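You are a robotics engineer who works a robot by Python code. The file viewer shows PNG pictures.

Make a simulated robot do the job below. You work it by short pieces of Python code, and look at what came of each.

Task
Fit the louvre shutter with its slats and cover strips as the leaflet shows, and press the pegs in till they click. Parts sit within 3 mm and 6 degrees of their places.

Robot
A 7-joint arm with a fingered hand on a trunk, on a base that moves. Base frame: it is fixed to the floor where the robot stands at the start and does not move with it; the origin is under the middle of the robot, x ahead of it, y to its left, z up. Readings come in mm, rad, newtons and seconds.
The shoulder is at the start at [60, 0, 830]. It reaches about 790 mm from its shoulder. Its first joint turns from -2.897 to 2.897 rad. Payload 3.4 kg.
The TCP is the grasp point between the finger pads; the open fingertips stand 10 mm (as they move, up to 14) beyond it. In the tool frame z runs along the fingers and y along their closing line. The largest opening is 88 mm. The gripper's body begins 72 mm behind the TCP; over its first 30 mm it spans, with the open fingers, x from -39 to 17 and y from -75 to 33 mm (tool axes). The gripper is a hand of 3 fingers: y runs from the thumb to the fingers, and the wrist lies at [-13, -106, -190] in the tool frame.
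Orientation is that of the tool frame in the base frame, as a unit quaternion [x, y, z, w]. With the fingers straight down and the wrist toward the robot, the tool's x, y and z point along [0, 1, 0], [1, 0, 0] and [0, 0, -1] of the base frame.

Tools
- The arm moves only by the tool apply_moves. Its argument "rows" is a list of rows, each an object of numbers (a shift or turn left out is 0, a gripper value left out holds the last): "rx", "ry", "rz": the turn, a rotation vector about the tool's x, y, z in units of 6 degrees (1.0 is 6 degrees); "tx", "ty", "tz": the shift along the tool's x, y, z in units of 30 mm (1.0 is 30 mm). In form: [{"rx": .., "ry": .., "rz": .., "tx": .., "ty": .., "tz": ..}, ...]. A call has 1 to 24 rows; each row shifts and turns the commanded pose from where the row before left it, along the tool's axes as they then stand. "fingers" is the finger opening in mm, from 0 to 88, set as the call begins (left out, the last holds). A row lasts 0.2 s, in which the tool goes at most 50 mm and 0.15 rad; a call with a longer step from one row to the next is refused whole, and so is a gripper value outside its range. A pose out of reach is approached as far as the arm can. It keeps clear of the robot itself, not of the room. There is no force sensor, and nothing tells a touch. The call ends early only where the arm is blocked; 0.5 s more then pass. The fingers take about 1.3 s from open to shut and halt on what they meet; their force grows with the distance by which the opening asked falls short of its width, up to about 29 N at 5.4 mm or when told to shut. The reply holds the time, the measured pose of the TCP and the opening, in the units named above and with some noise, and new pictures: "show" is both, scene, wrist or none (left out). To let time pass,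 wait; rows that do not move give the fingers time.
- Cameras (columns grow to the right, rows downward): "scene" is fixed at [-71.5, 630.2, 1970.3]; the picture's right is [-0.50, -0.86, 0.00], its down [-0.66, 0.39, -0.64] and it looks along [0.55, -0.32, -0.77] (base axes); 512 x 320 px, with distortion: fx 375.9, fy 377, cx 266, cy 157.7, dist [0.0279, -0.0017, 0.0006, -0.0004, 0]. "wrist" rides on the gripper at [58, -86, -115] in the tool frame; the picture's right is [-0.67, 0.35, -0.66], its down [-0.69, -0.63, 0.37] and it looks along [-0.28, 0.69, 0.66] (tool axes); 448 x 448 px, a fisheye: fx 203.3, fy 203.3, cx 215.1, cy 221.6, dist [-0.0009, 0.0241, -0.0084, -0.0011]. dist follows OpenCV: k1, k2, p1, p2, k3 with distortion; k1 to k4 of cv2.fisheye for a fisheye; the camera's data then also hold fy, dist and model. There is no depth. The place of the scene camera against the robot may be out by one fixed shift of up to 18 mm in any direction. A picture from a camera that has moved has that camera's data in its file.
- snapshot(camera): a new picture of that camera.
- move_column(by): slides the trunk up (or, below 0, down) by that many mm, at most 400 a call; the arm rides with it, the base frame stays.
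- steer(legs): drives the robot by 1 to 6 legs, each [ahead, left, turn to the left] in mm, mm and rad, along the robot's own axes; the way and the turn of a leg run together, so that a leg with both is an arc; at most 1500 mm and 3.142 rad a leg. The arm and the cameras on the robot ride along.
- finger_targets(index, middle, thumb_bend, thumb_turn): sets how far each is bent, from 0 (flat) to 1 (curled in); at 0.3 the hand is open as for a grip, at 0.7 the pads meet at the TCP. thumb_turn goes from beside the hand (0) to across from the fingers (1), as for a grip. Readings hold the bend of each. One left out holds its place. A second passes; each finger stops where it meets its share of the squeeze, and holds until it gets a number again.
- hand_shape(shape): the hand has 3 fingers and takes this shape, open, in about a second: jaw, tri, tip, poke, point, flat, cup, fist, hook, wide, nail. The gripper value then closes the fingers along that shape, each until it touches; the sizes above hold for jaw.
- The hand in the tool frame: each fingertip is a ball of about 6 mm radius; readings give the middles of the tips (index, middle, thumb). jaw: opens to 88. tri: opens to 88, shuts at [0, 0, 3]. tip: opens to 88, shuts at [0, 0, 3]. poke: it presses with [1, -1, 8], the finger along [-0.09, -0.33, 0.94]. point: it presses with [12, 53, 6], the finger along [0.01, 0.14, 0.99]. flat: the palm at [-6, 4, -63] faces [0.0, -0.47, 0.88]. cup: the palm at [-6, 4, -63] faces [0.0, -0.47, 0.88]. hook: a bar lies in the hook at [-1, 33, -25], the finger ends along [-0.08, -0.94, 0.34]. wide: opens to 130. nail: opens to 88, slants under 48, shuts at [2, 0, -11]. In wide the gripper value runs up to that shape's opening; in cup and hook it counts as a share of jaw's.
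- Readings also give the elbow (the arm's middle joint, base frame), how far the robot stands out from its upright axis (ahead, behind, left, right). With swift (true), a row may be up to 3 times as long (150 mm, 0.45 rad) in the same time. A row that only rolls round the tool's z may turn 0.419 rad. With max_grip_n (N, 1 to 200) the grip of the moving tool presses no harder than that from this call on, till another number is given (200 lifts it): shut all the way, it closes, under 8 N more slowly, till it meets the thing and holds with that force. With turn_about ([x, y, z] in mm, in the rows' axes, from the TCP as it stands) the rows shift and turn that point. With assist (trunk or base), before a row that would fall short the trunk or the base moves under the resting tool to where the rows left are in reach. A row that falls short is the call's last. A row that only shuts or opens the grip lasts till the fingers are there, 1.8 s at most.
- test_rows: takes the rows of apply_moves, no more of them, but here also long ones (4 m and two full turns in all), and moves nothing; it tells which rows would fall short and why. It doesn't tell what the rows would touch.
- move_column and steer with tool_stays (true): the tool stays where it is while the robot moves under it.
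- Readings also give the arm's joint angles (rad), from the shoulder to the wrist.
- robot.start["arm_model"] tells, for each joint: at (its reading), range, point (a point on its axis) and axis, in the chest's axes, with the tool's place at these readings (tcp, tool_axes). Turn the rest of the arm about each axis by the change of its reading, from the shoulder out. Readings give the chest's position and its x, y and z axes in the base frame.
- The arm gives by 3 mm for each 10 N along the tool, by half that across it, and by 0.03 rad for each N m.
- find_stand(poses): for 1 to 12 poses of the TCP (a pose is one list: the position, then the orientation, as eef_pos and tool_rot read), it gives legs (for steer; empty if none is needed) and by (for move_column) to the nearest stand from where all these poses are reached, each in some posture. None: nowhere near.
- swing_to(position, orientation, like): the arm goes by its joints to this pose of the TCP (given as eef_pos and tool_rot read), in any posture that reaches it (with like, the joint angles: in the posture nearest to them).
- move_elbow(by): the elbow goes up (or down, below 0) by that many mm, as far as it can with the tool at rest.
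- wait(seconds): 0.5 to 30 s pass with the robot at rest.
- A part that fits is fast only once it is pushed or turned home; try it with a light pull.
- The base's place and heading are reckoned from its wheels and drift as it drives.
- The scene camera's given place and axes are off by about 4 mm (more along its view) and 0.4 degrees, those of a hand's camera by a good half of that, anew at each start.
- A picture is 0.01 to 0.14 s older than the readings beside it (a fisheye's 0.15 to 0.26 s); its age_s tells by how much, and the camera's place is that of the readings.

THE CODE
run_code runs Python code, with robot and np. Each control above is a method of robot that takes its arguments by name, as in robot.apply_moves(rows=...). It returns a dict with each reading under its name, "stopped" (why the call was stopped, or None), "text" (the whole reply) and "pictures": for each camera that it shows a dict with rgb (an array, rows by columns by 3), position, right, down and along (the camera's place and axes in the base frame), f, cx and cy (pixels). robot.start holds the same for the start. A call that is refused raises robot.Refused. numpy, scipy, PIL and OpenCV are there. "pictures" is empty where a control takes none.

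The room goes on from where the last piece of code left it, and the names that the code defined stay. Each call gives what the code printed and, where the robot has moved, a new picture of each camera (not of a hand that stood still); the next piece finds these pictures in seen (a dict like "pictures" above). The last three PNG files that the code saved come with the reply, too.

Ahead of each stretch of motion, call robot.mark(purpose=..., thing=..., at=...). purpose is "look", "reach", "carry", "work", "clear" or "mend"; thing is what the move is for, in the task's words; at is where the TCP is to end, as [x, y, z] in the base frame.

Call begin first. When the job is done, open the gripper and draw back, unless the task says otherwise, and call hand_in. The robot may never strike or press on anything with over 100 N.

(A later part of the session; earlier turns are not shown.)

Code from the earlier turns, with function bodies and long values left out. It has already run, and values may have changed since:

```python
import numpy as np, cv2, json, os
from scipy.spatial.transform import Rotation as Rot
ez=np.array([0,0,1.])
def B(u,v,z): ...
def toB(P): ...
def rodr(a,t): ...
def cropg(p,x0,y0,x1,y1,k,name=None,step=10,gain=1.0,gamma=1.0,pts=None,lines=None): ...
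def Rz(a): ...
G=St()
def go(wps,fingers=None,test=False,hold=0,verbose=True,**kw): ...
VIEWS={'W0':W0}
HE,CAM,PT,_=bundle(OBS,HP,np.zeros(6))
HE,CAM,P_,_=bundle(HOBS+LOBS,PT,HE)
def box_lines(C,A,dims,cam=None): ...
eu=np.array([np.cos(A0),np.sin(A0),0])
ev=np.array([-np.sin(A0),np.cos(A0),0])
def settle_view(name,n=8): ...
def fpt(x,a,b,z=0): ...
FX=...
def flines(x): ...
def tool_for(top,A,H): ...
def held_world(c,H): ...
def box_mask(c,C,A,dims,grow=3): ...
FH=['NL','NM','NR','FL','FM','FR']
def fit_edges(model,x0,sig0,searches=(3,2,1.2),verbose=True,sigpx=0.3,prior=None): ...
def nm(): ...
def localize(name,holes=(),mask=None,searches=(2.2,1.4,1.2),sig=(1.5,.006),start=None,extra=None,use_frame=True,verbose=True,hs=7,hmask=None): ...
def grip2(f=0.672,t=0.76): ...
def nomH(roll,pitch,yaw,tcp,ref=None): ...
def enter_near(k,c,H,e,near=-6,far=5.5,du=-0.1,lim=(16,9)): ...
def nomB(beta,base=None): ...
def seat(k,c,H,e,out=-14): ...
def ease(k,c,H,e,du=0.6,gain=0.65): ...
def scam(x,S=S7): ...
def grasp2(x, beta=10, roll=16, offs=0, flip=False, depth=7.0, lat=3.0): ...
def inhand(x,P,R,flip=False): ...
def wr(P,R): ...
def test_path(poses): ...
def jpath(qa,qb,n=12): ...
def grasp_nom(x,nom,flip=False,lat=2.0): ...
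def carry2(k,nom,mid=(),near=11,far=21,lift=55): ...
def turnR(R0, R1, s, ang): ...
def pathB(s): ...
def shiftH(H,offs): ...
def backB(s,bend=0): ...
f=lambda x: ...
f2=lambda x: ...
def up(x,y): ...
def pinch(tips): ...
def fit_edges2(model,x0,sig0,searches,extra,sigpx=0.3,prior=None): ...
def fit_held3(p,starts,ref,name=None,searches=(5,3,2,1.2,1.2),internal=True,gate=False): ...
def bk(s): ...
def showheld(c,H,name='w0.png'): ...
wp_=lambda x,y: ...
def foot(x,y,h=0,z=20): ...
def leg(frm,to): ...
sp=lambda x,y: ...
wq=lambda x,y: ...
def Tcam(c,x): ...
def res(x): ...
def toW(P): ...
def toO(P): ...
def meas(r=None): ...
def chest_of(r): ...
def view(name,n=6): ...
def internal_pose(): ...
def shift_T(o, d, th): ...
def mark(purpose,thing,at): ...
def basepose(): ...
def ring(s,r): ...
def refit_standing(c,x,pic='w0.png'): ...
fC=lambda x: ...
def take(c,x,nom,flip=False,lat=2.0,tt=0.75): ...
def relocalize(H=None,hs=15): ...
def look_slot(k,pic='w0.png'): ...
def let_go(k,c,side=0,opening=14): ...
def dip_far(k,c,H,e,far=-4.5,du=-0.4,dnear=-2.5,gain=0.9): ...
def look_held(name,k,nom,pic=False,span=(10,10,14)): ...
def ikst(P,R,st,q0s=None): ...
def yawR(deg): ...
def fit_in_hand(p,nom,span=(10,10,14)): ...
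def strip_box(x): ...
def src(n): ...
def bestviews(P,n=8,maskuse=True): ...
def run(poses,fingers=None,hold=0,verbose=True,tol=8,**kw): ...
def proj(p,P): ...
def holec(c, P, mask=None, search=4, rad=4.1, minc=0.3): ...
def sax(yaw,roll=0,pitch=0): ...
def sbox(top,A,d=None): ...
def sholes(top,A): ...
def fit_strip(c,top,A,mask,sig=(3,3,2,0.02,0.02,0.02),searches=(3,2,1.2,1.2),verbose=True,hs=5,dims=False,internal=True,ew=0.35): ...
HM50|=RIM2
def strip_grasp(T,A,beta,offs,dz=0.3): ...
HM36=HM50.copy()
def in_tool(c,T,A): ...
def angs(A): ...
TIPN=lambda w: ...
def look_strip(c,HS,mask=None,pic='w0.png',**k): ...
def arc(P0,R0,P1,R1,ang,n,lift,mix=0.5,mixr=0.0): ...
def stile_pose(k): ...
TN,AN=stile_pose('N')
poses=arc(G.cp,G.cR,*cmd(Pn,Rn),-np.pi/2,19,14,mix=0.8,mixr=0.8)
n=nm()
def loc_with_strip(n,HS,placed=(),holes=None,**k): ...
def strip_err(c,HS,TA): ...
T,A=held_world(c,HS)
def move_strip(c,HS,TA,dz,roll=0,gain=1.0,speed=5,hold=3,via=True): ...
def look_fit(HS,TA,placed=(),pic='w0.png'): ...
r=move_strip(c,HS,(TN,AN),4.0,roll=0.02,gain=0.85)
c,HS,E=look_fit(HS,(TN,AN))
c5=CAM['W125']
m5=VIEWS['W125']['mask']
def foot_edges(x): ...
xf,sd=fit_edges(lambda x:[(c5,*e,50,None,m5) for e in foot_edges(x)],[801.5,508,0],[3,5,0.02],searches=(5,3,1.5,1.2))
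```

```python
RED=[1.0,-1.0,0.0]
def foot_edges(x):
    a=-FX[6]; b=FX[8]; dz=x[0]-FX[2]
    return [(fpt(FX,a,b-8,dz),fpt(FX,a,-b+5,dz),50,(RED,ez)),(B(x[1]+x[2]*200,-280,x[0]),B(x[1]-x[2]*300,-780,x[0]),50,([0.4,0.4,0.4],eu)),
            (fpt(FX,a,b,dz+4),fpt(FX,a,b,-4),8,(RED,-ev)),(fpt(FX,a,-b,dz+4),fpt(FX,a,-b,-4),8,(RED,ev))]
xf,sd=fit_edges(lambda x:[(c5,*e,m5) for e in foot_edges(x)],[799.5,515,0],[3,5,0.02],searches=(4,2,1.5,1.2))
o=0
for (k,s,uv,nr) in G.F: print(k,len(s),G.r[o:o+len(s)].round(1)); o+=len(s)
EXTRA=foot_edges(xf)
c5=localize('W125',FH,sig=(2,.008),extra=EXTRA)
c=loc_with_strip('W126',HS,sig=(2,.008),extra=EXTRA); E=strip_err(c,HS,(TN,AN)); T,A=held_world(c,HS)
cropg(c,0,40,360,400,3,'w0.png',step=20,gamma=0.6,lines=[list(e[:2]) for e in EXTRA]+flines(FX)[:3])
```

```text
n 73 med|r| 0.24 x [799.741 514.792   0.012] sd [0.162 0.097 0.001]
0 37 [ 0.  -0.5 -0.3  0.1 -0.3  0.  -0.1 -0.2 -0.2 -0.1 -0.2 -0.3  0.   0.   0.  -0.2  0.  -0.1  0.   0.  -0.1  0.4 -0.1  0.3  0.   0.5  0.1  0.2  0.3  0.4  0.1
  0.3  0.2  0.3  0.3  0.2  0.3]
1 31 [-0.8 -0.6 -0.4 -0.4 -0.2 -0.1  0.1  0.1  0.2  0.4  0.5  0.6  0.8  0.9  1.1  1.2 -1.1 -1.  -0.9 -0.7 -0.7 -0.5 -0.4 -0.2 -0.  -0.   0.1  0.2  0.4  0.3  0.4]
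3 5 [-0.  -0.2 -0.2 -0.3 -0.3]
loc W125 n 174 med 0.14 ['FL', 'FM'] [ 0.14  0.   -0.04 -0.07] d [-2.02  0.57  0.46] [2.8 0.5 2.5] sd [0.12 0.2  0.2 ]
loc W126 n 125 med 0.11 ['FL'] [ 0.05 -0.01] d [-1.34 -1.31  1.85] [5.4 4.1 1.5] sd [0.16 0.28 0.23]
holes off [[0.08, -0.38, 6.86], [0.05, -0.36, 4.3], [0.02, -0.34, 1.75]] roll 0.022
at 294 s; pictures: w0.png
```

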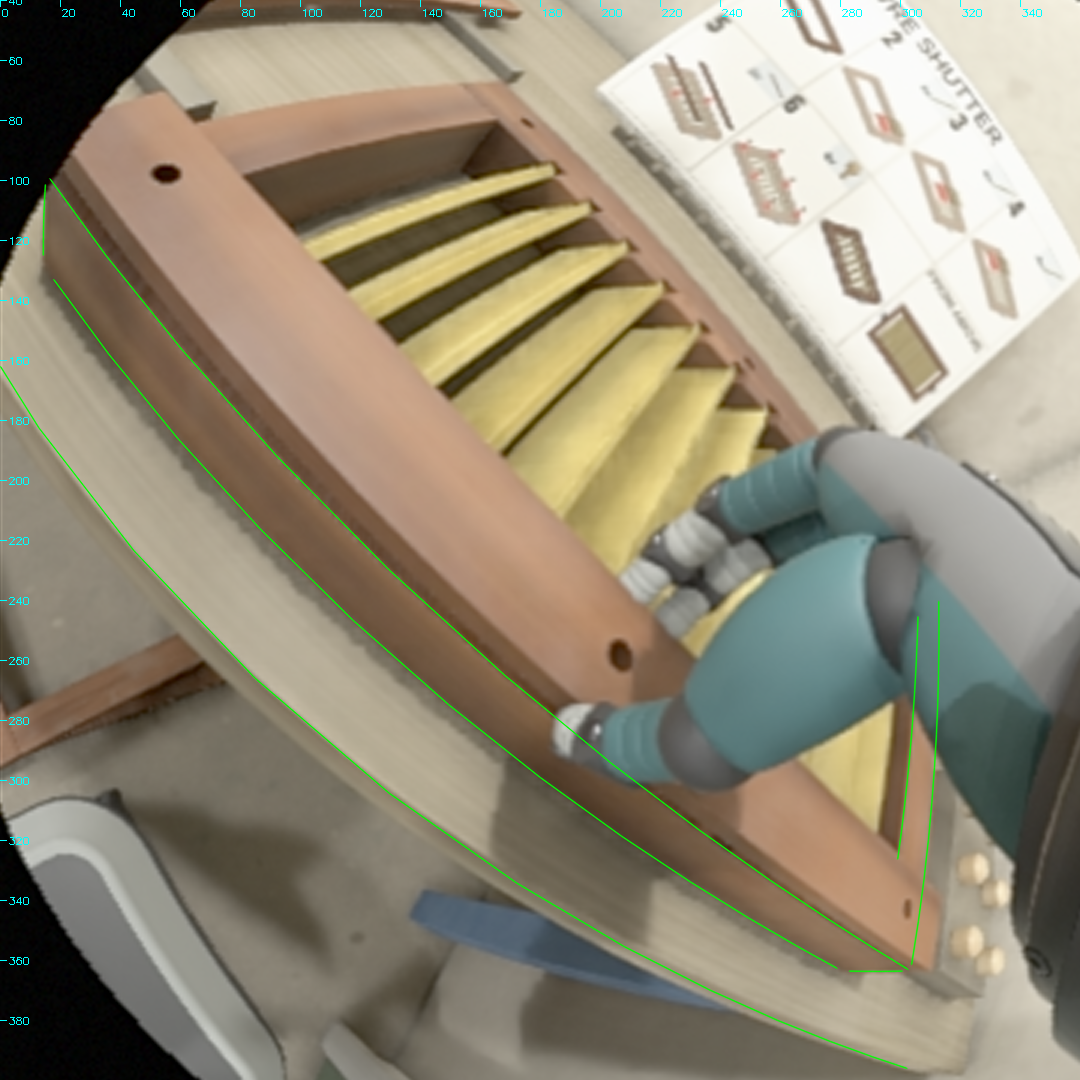

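```python
c5=localize('W125',FH,sig=(2,.008),extra=[EXTRA[0],EXTRA[3]])
xf,sd=fit_edges(lambda x:[(c5,*e,m5) for e in foot_edges(x)],[799.8,518,0],[3,5,0.002],searches=(2,1.5,1.2))
o=0
for (k,s,uv,nr) in G.F: print(k,len(s),G.r[o:o+len(s)].round(1)); o+=len(s)
EXTRA=foot_edges(xf)
c5=localize('W125',FH,sig=(2,.008),extra=EXTRA)
c=loc_with_strip('W126',HS,sig=(2,.008),extra=EXTRA,searches=(2.2,1.4,1.2,1.2)); E=strip_err(c,HS,(TN,AN)); T,A=held_world(c,HS)
print('tips in strip',((c['tp2']+TIPN(32)@c['tR2'].T-T)@A).round(1))
cropg(c,0,40,360,400,3,'w0.png',step=20,gamma=0.6,lines=[list(e[:2]) for e in EXTRA]+flines(FX)[:3])
```

```text
loc W125 n 145 med 0.13 ['FL'] [ 0.06 -0.02] d [-2.06  0.25  0.58] [3.8 1.2 3. ] sd [0.15 0.3  0.23]
n 82 med|r| 0.10 x [799.701 516.163  -0.001] sd [0.16  0.065 0.   ]
0 37 [ 0.1 -0.5 -0.2  0.1 -0.2 -0.  -0.1 -0.1 -0.2 -0.1 -0.2 -0.3 -0.  -0.  -0.  -0.2 -0.  -0.1 -0.   0.1 -0.1  0.4 -0.1  0.3 -0.   0.5  0.1  0.2  0.2  0.3 -0.
  0.3  0.1  0.2  0.2  0.2  0.3]
1 40 [ 0.1  0.2  0.1  0.1 -0.   0.1 -0.  -0.  -0.  -0.1 -0.1 -0.1 -0.1 -0.1 -0.  -0.  -0.   0.2 -1.  -0.1 -0.1 -0.1 -0.1 -0.   0.  -0.4 -0.3 -0.2  0.   0.   0.
  0.   0.   0.   0.4  0.8  0.9  0.5  0.2  0.6]
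3 5 [-0.1 -0.2 -0.3 -0.4 -0.3]
loc W125 n 184 med 0.10 ['FL', 'FM'] [ 0.14  0.01 -0.04 -0.09] d [-2.05  0.51  0.53] [3.  0.8 2.7] sd [0.11 0.2  0.18]
loc W126 n 141 med 0.10 ['FL'] [ 0.05 -0.  ] d [-1.3  -1.2   1.73] [5.1 3.5 1.3] sd [0.13 0.24 0.23]
holes off [[0.16, -0.27, 6.7], [0.09, -0.25, 4.18], [0.02, -0.24, 1.67]] roll 0.023
tips in strip [[ -4.1  23.4  -4.1]
 [ 10.1  23.7  -3.6]
 [  1.  -21.5  -3.2]]
at 294 s; pictures: w0.png
```

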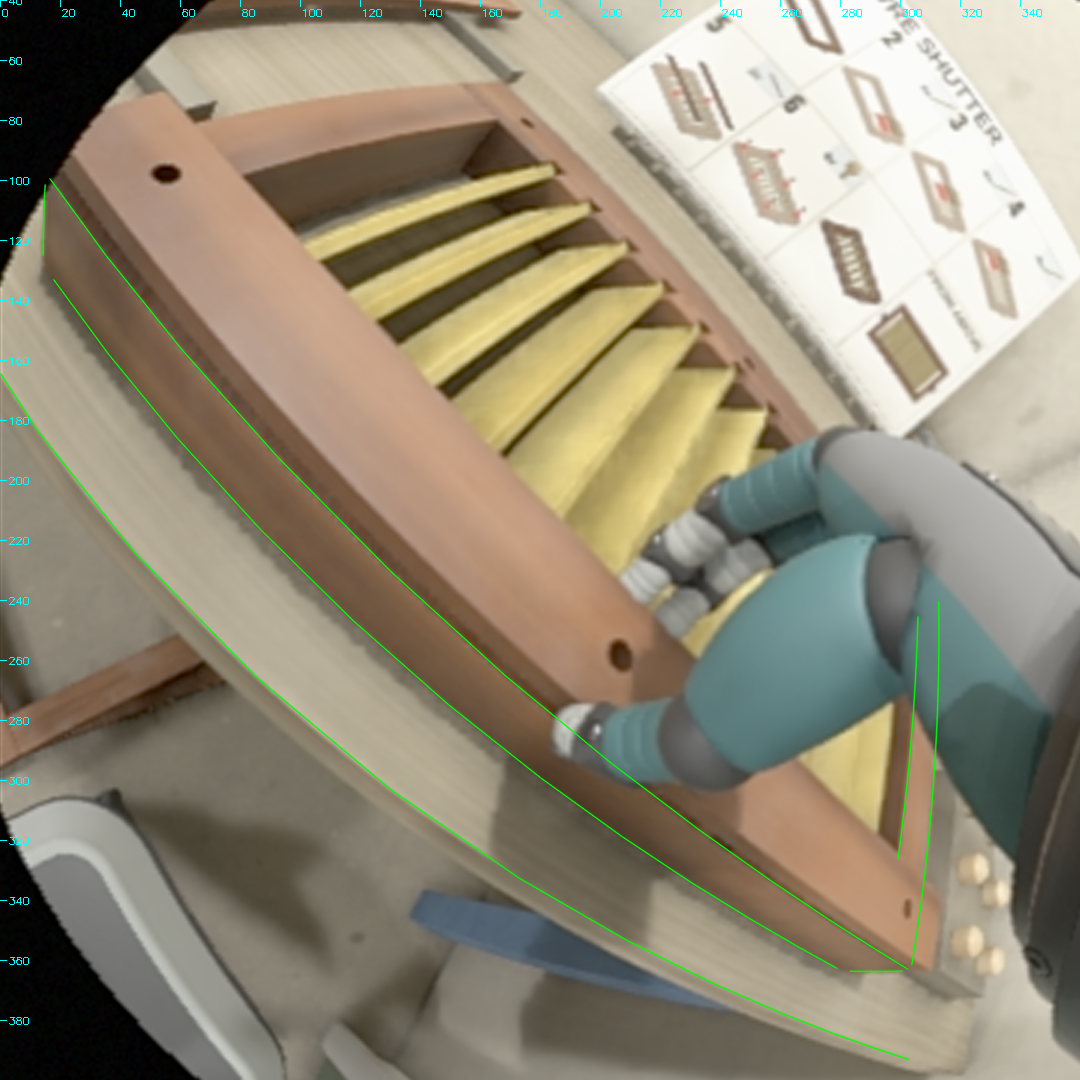

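```python
def look_fit(HS,TA,placed=(),pic='w0.png',extra=None):
    n=nm(); c=settle_view(n); HS=look_strip(c,HS,pic=None); c=loc_with_strip(n,HS,placed,sig=(2,.008),extra=extra,searches=(2.2,1.4,1.2,1.2)); E=strip_err(c,HS,TA); T,A=held_world(c,HS)
    if pic: cropg(c,0,40,360,400,3,pic,step=20,gamma=0.65,lines=[(l,(0,0,255)) for l in box_lines(*sbox(T,A),c)]+flines(FX),pts=np.array([PT[k] for k in FH]))
    return c,HS,E
r=go([(G.cp+B(0,0.15,-4.6),G.cR,1.6)],hold=3)
c,HS,E=look_fit(HS,(TN,AN),extra=EXTRA)
cropg(c,0,40,360,400,3,'w1.png',step=20,gamma=0.6)
```

```text
t=295.8 pos=[ 713.1 -203.6  844.3] B=[ 565.8 -479.5  844.3] w=30.0 q=[-0.08, -0.213, 0.218, 2.382, 0.354, 0.318, -0.422] elbow=[346.3, -338.9, 1179.3] stop=None err [-1.  -0.5  2. ] [-0.    -0.004  0.   ]
strip top [ 565.49 -478.14  844.5 ] long [-0.0217 -0.9998 -0.0011] roll 0.018 dims [410.  36.   9.] sd [0.064 0.049 0.061 0.003 0.    0.   ]
  holes [0, 1, 2] [ 0.11 -0.05 -0.06  0.04  0.04 -0.07] edges [(0, 34, 0.2, 0.3), (1, 52, -0.0, 0.1), (3, 44, -0.11, 0.19), (7, 4, 0.0, 0.2)]
coarse [ 1.208 -0.012 -0.024] in-hand change [0.1  0.23 0.21] [-0.0109 -0.0101 -0.018 ]
loc W127 n 141 med 0.10 ['FL'] [-0.01 -0.06] d [-1.03 -0.05  0.44] [0.9 0.4 1.1] sd [0.12 0.24 0.23]
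holes off [[2.98, 0.6, 1.03], [-0.3, 0.64, 0.69], [-3.58, 0.67, 0.35]] roll 0.018
at 296 s; pictures: scene, wrist, w0.png, w1.png
```

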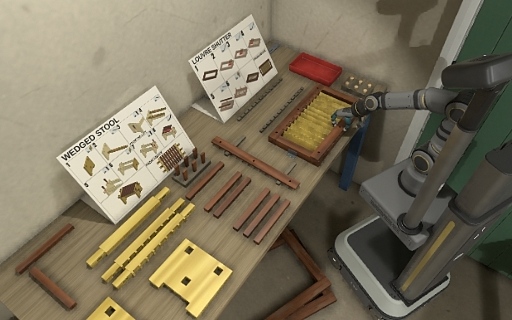

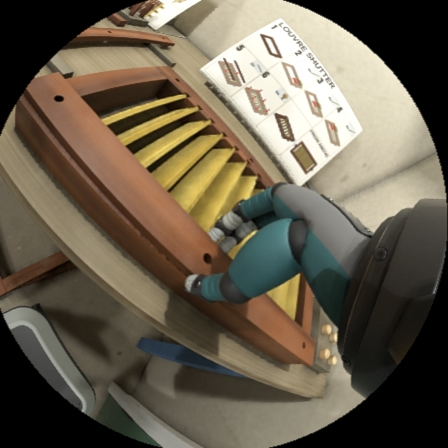

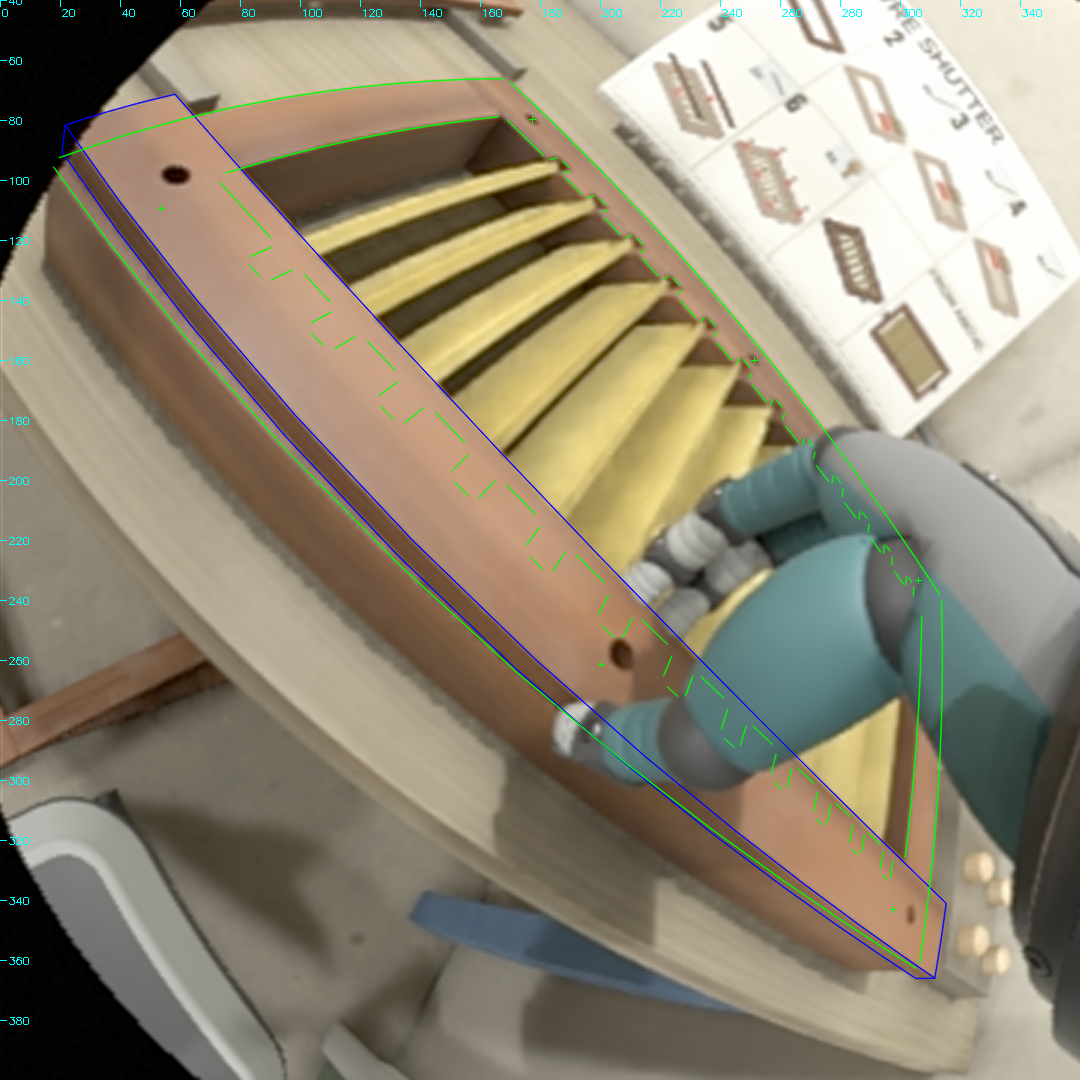

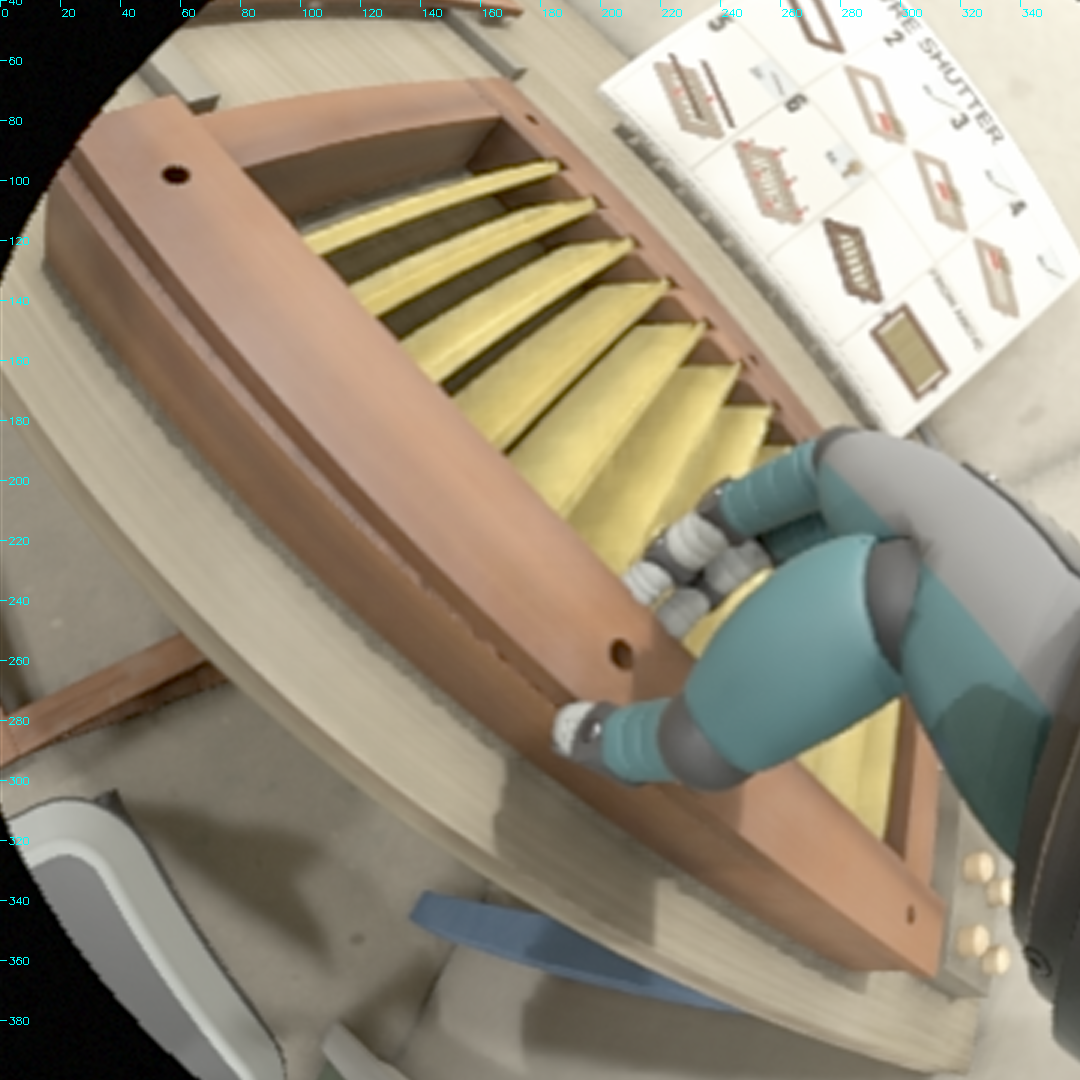

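```python
Rn=Rz(0.019)@G.cR
r=go([(G.cp+B(0.2,-0.4,0.5),Rn,1,0.008)],fingers=33.5,hold=3)
print(r['fingertips'])
c,HS,E=look_fit(HS,(TN,AN),extra=EXTRA)
```

```text
t=297.0 pos=[ 714.7 -203.4  842.1] B=[ 567.3 -480.   842.1] w=33.4 q=[-0.101, -0.206, 0.192, 2.381, 0.38, 0.314, -0.471] elbow=[345.4, -342.7, 1180.2] stop=None err [ 0.4 -0.6 -0.7] [-0.002 -0.005 -0.002]
[[3.8, 23.3, 4.2], [-8.8, 22.8, 2.9], [0.5, -25.5, 2.8]]
strip top [ 565.92 -477.77  844.6 ] long [-0.0202 -0.9998 -0.001 ] roll 0.009 dims [410.  36.   9.] sd [0.063 0.049 0.06  0.003 0.    0.   ]
  holes [0, 1, 2] [ 0.1  -0.04 -0.01 -0.01 -0.04  0.03] edges [(0, 36, 0.3, 0.3), (1, 51, -0.01, 0.01), (3, 45, -0.1, 0.2), (7, 4, -0.1, 0.2)]
coarse [ 1.108  0.    -0.018] in-hand change [-0.51 -0.17  1.12] [-0.0103  0.0013 -0.017 ]
loc W128 n 140 med 0.11 ['FL'] [0.03 0.12] d [-1.03 -1.13  0.25] [2.8 2.5 1.4] sd [0.12 0.25 0.22]
holes off [[3.11, -0.11, 1.24], [0.13, -0.08, 0.61], [-2.84, -0.05, -0.03]] roll 0.006
at 297 s; pictures: scene, wrist, w0.png
```

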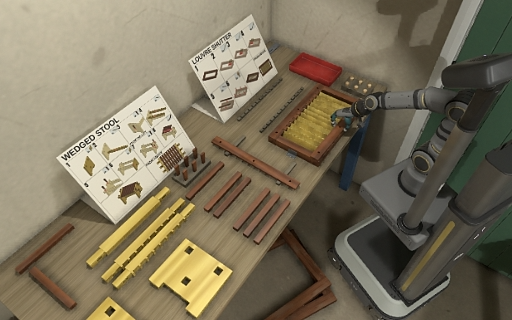

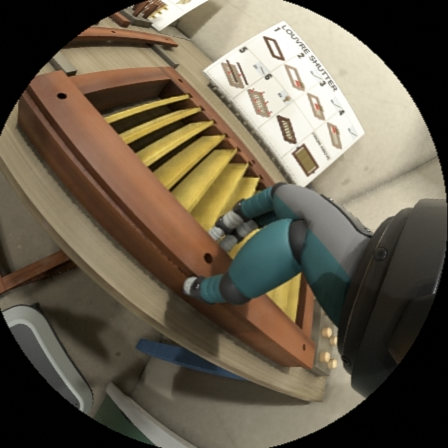

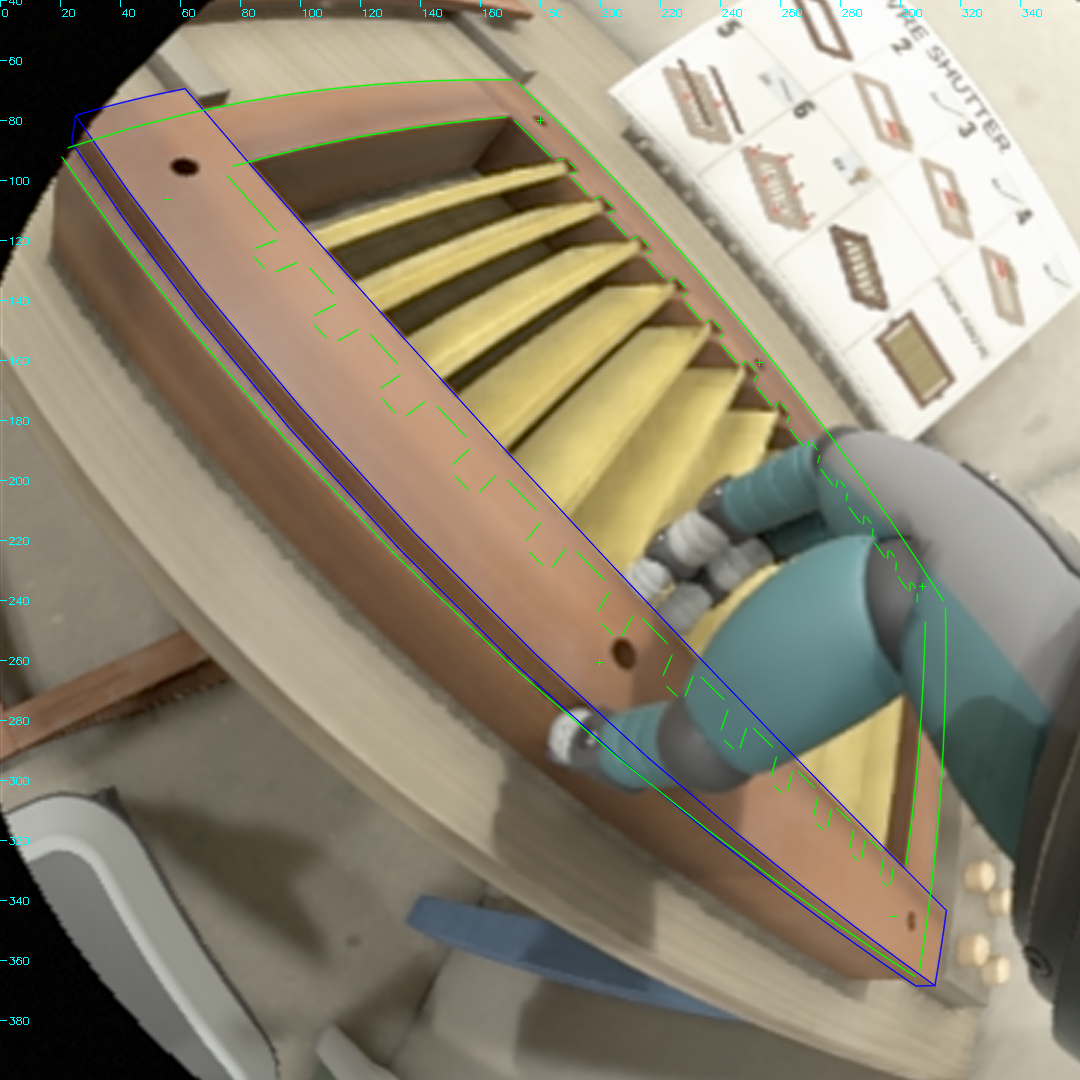

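```python
r=run([(G.cp,G.cR)],fingers=29.5,hold=2)
print(r['fingertips'])
c,HS,E=look_fit(HS,(TN,AN),extra=EXTRA)
```

```text
t=298.4 pos=[ 714.8 -203.3  842.1] B=[ 567.5 -479.9  842.1] w=31.9 q=[-0.099, -0.206, 0.192, 2.381, 0.38, 0.314, -0.471] elbow=[345.4, -342.7, 1180.2] stop=None err [ 0.5 -0.6 -0.7] [-0.002 -0.005 -0.002]
[[4.9, 21.0, 2.5], [-9.1, 22.4, 3.3], [0.6, -23.6, 2.6]]
strip top [ 566.56 -477.97  844.77] long [-0.0111 -0.9999 -0.002 ] roll 0.008 dims [410.  36.   9.] sd [0.063 0.05  0.059 0.003 0.    0.   ]
  holes [0, 1, 2] [ 0.12 -0.05  0.02 -0.05 -0.01  0.01] edges [(0, 36, 0.3, 0.3), (1, 52, 0.0, 0.1), (3, 45, 0.0, 0.2), (7, 4, -0.1, 0.15), (10, 1, 0.2, 0.2)]
coarse [1.18  0.    0.006] in-hand change [0.23 0.51 0.21] [-0.0013  0.0012  0.0091]
loc W129 n 141 med 0.10 ['FL', 'FM'] [ 0.23  0.2  -0.06 -0.21] d [-0.95 -0.55 -0.16] [ 0.4 -0.1  0.6] sd [0.11 0.21 0.2 ]
holes off [[2.43, 0.3, 0.77], [0.85, 0.31, 0.36], [-0.72, 0.32, -0.05]] roll 0.008
at 298 s; pictures: scene, wrist, w0.png
```

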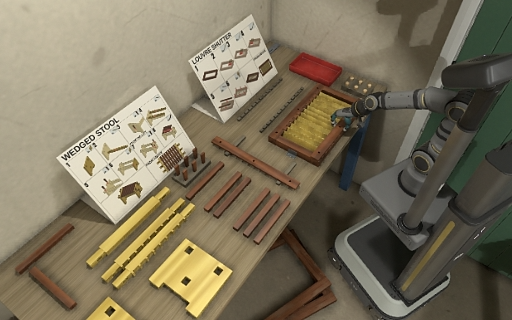

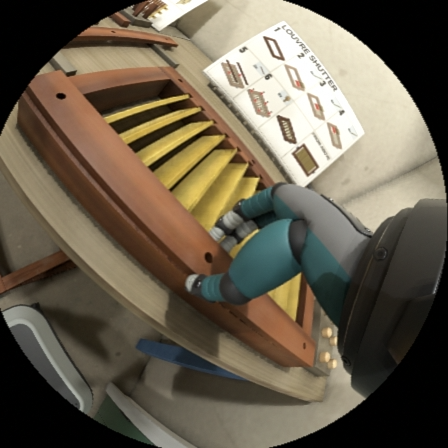

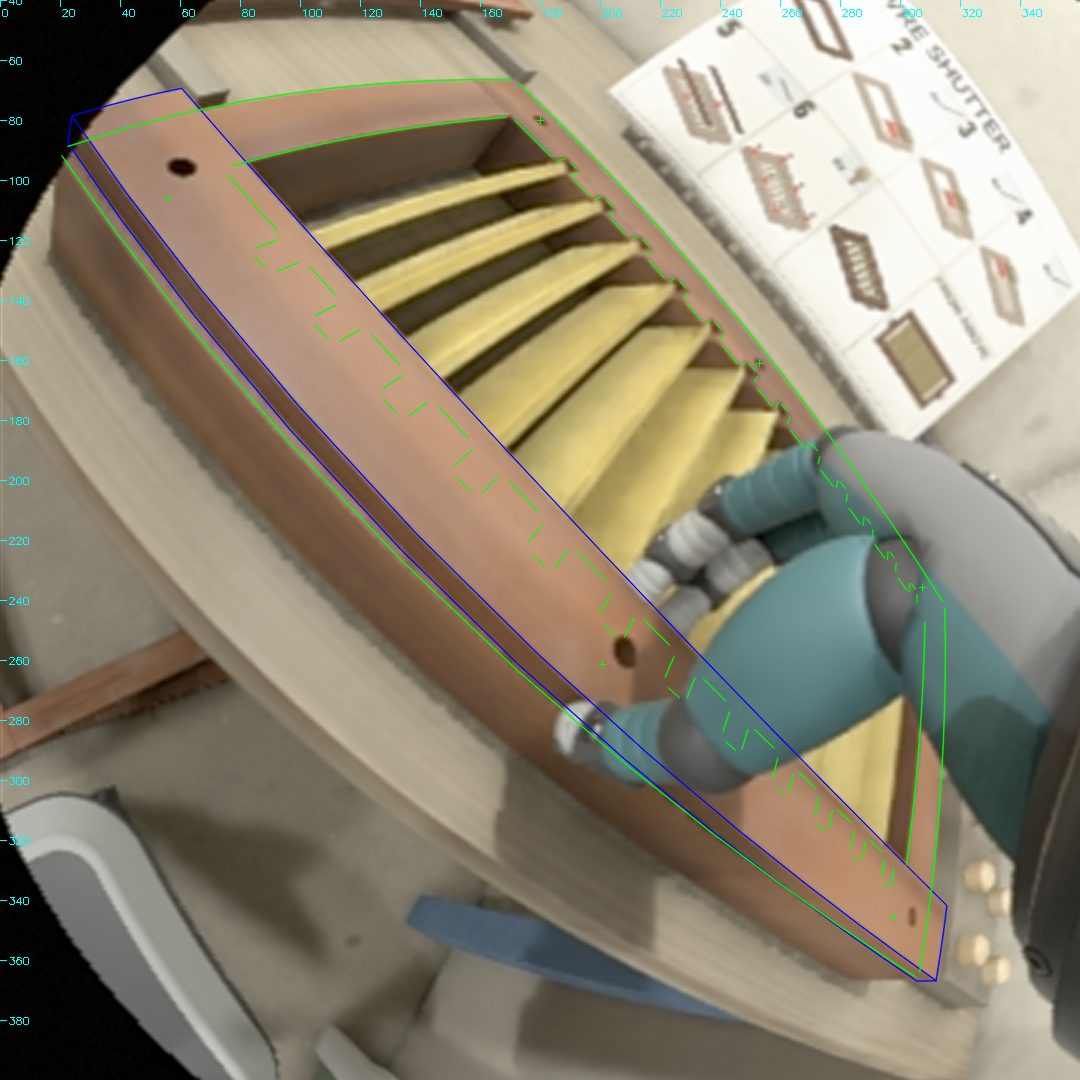

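```python
r=go([(G.cp+B(-0.5,-0.1,0),Rz(0.009)@G.cR,1,0.005)],hold=3)
c,HS,E=look_fit(HS,(TN,AN),extra=EXTRA)
```

```text
t=300.0 pos=[ 713.2 -203.7  842.6] B=[ 565.8 -479.6  842.6] w=30.9 q=[-0.112, -0.209, 0.178, 2.384, 0.396, 0.318, -0.497] elbow=[349.6, -340.7, 1179.3] stop=None err [-0.6 -0.2 -0.2] [-0.004 -0.006 -0.002]
strip top [ 565.49 -478.79  844.9 ] long [ 0.0061 -1.     -0.0008] roll 0.009 dims [410.  36.   9.] sd [0.064 0.048 0.058 0.003 0.    0.   ]
  holes [0, 1, 2] [ 0.02 -0.01  0.05 -0.05 -0.01 -0.02] edges [(0, 45, 0.41, 0.49), (1, 52, 0.01, 0.01), (3, 46, -0.09, 0.2), (7, 4, -0.15, 0.15), (10, 1, 0.11, 0.11)]
coarse [1.198 0.    0.006] in-hand change [ 0.11 -0.   -0.24] [0.0009 0.0009 0.0086]
loc W130 n 139 med 0.10 ['FL', 'FM'] [ 0.06  0.05 -0.02 -0.05] d [-0.84 -0.2  -0.14] [ 2.1 -0.3  1.3] sd [0.11 0.19 0.2 ]
holes off [[-1.59, -0.17, 1.0], [-0.11, -0.17, 0.52], [1.36, -0.16, 0.03]] roll 0.009
at 300 s; pictures: scene, wrist, w0.png
```

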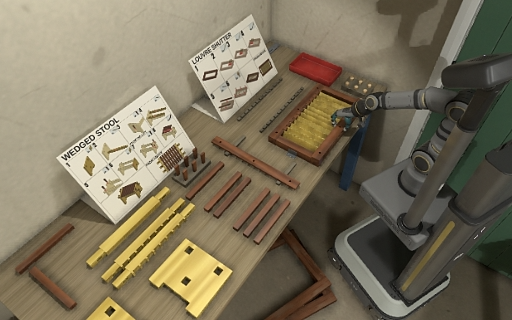

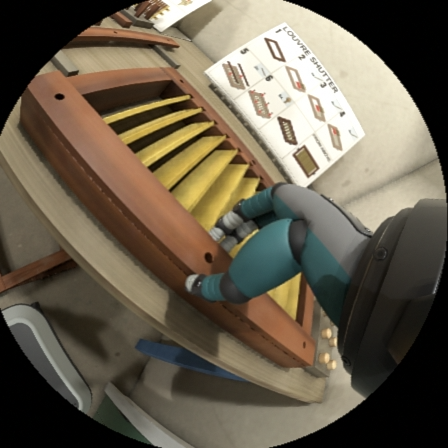

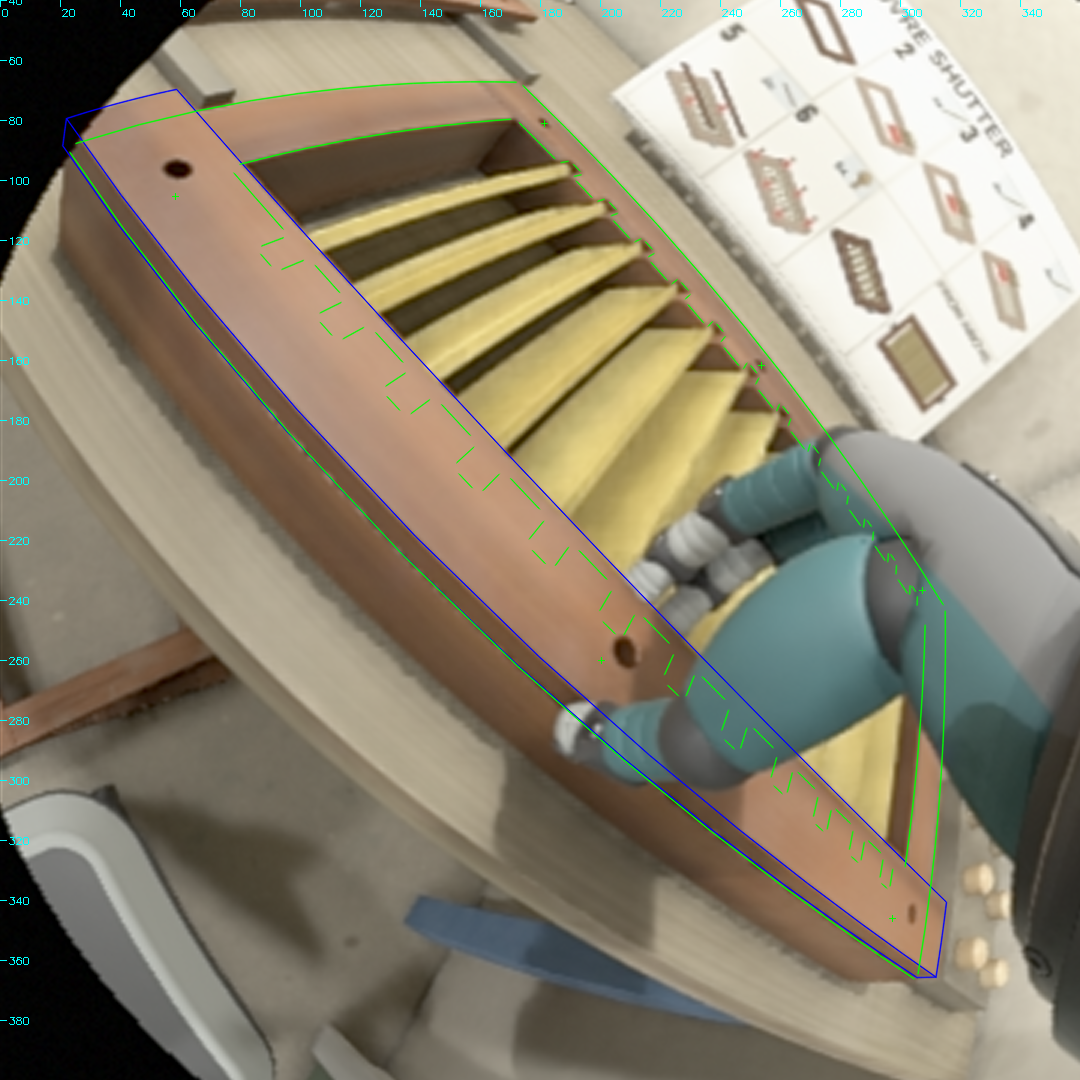

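```python
r=go([(G.cp+B(0,0,-0.2),Rz(-0.009)@G.cR,1,0.005)],hold=3)
c,HS,E=look_fit(HS,(TN,AN),extra=EXTRA)
```

```text
t=301.6 pos=[ 713.6 -203.5  842.5] B=[ 566.3 -479.6  842.5] w=30.6 q=[-0.105, -0.206, 0.183, 2.381, 0.391, 0.321, -0.482] elbow=[348.3, -339.5, 1180.1] stop=None err [-0.2 -0.1 -0.1] [ 0.004 -0.001 -0.002]
strip top [ 565.98 -478.68  844.56] long [-0.0005 -1.     -0.0016] roll 0.001 dims [410.  36.   9.] sd [0.064 0.052 0.06  0.003 0.    0.   ]
  holes [0, 1, 2] [-0.02 -0.01 -0.02  0.07  0.07 -0.22] edges [(0, 49, -0.11, 0.59), (1, 52, -0.0, 0.01), (3, 45, -0.01, 0.19), (7, 4, -0.0, 0.05), (10, 1, 0.19, 0.19)]
coarse [ 1.187 -0.006  0.   ] in-hand change [-0.21 -0.03  0.09] [-0.0036 -0.0066  0.0031]
loc W131 n 142 med 0.10 ['FL'] [0.04 0.08] d [-1.   -0.91  0.49] [3.1 1.9 3.2] sd [0.13 0.25 0.22]
holes off [[-0.44, -0.78, 1.61], [0.23, -0.78, 0.8], [0.9, -0.77, 0.0]] roll -0.001
at 302 s; pictures: scene, wrist, w0.png
```

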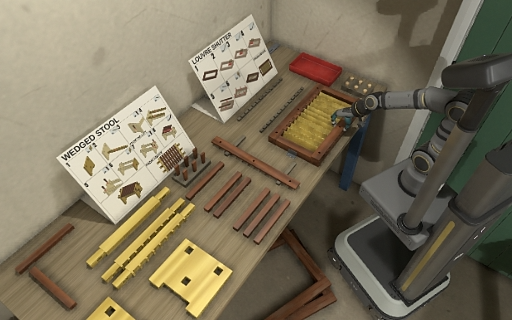

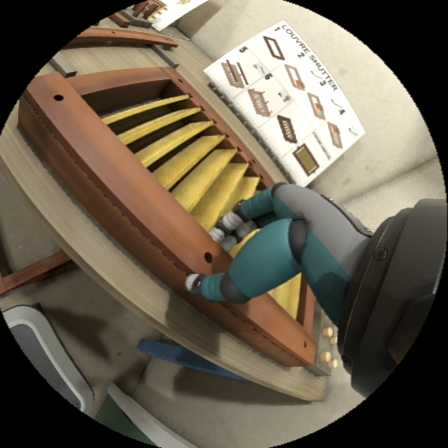

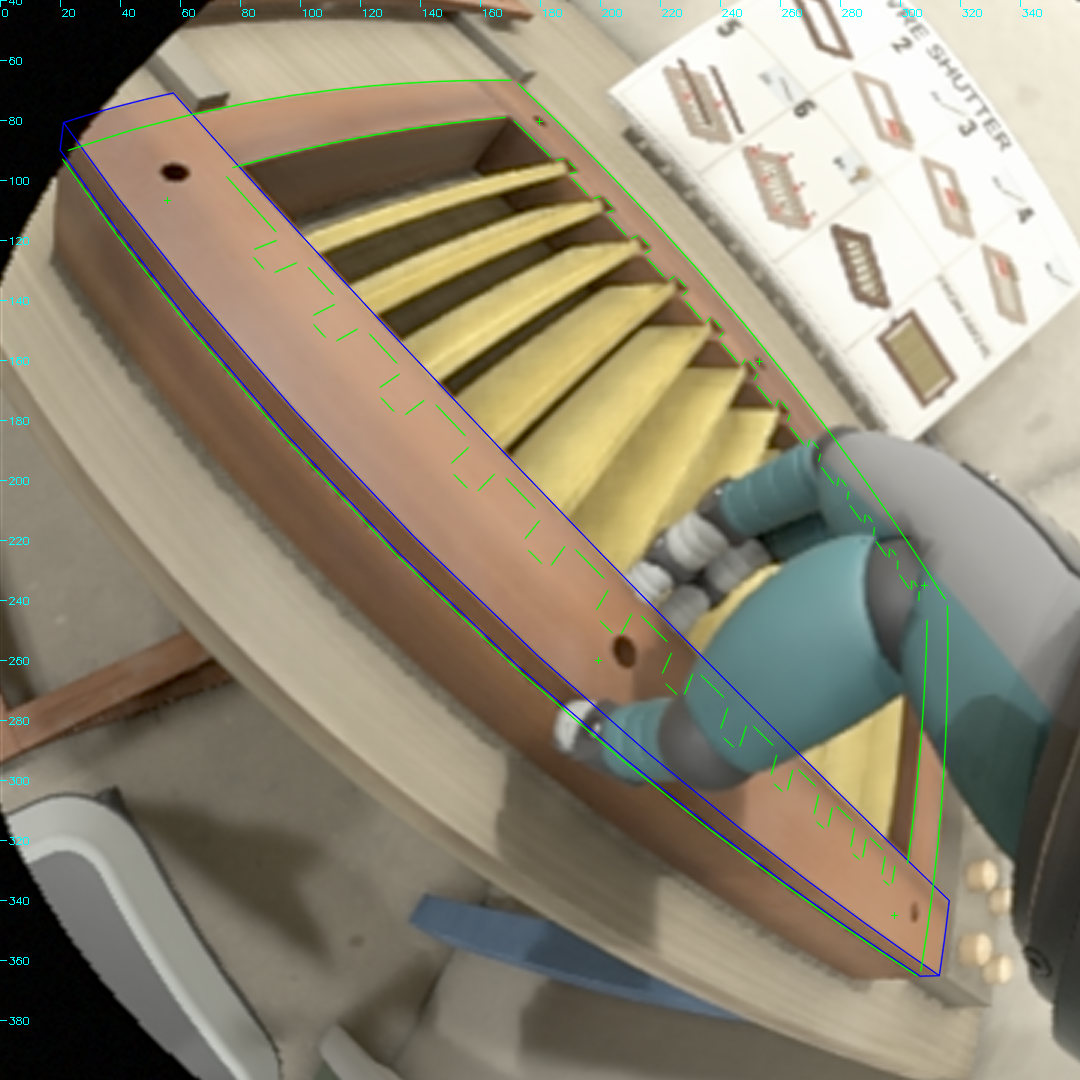

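```python
mark('clear','cover strip',G.cp+ez*30)
r=run([(G.cp,G.cR)],fingers=46,hold=2)
c,HS,E=look_fit(HS,(TN,AN),extra=EXTRA)
cropg(c,0,40,360,400,3,'w1.png',step=20,gamma=0.6)
```

```text
t=303.2 pos=[ 713.4 -203.6  842.4] B=[ 566.1 -479.6  842.4] w=45.2 q=[-0.105, -0.206, 0.185, 2.381, 0.389, 0.321, -0.48] elbow=[348.3, -339.5, 1180.1] stop=None err [-0.4 -0.1 -0.2] [ 0.004 -0.001 -0.002]
strip top [ 565.72 -478.55  844.52] long [-0.0004 -1.     -0.0018] roll 0.005 dims [410.  36.   9.] sd [0.064 0.049 0.058 0.003 0.    0.   ]
  holes [0, 1, 2] [-0.01 -0.02 -0.03  0.07  0.03 -0.06] edges [(0, 51, -0.2, 0.6), (1, 52, -0.0, 0.0), (3, 45, 0.0, 0.2), (7, 4, -0.1, 0.1), (10, 1, -0.1, 0.1)]
coarse [1.187 0.    0.   ] in-hand change [-0.13 -0.12  0.02] [0.004  0.0002 0.0003]
loc W132 n 141 med 0.10 ['FL', 'FM'] [ 0.32  0.26 -0.06 -0.25] d [-1.   -0.05  0.2 ] [ 0.5 -0.   2.2] sd [0.12 0.22 0.21]
holes off [[-0.56, 0.22, 0.88], [-0.03, 0.22, 0.47], [0.49, 0.22, 0.07]] roll 0.005
at 303 s; pictures: scene, wrist, w0.png, w1.png
```

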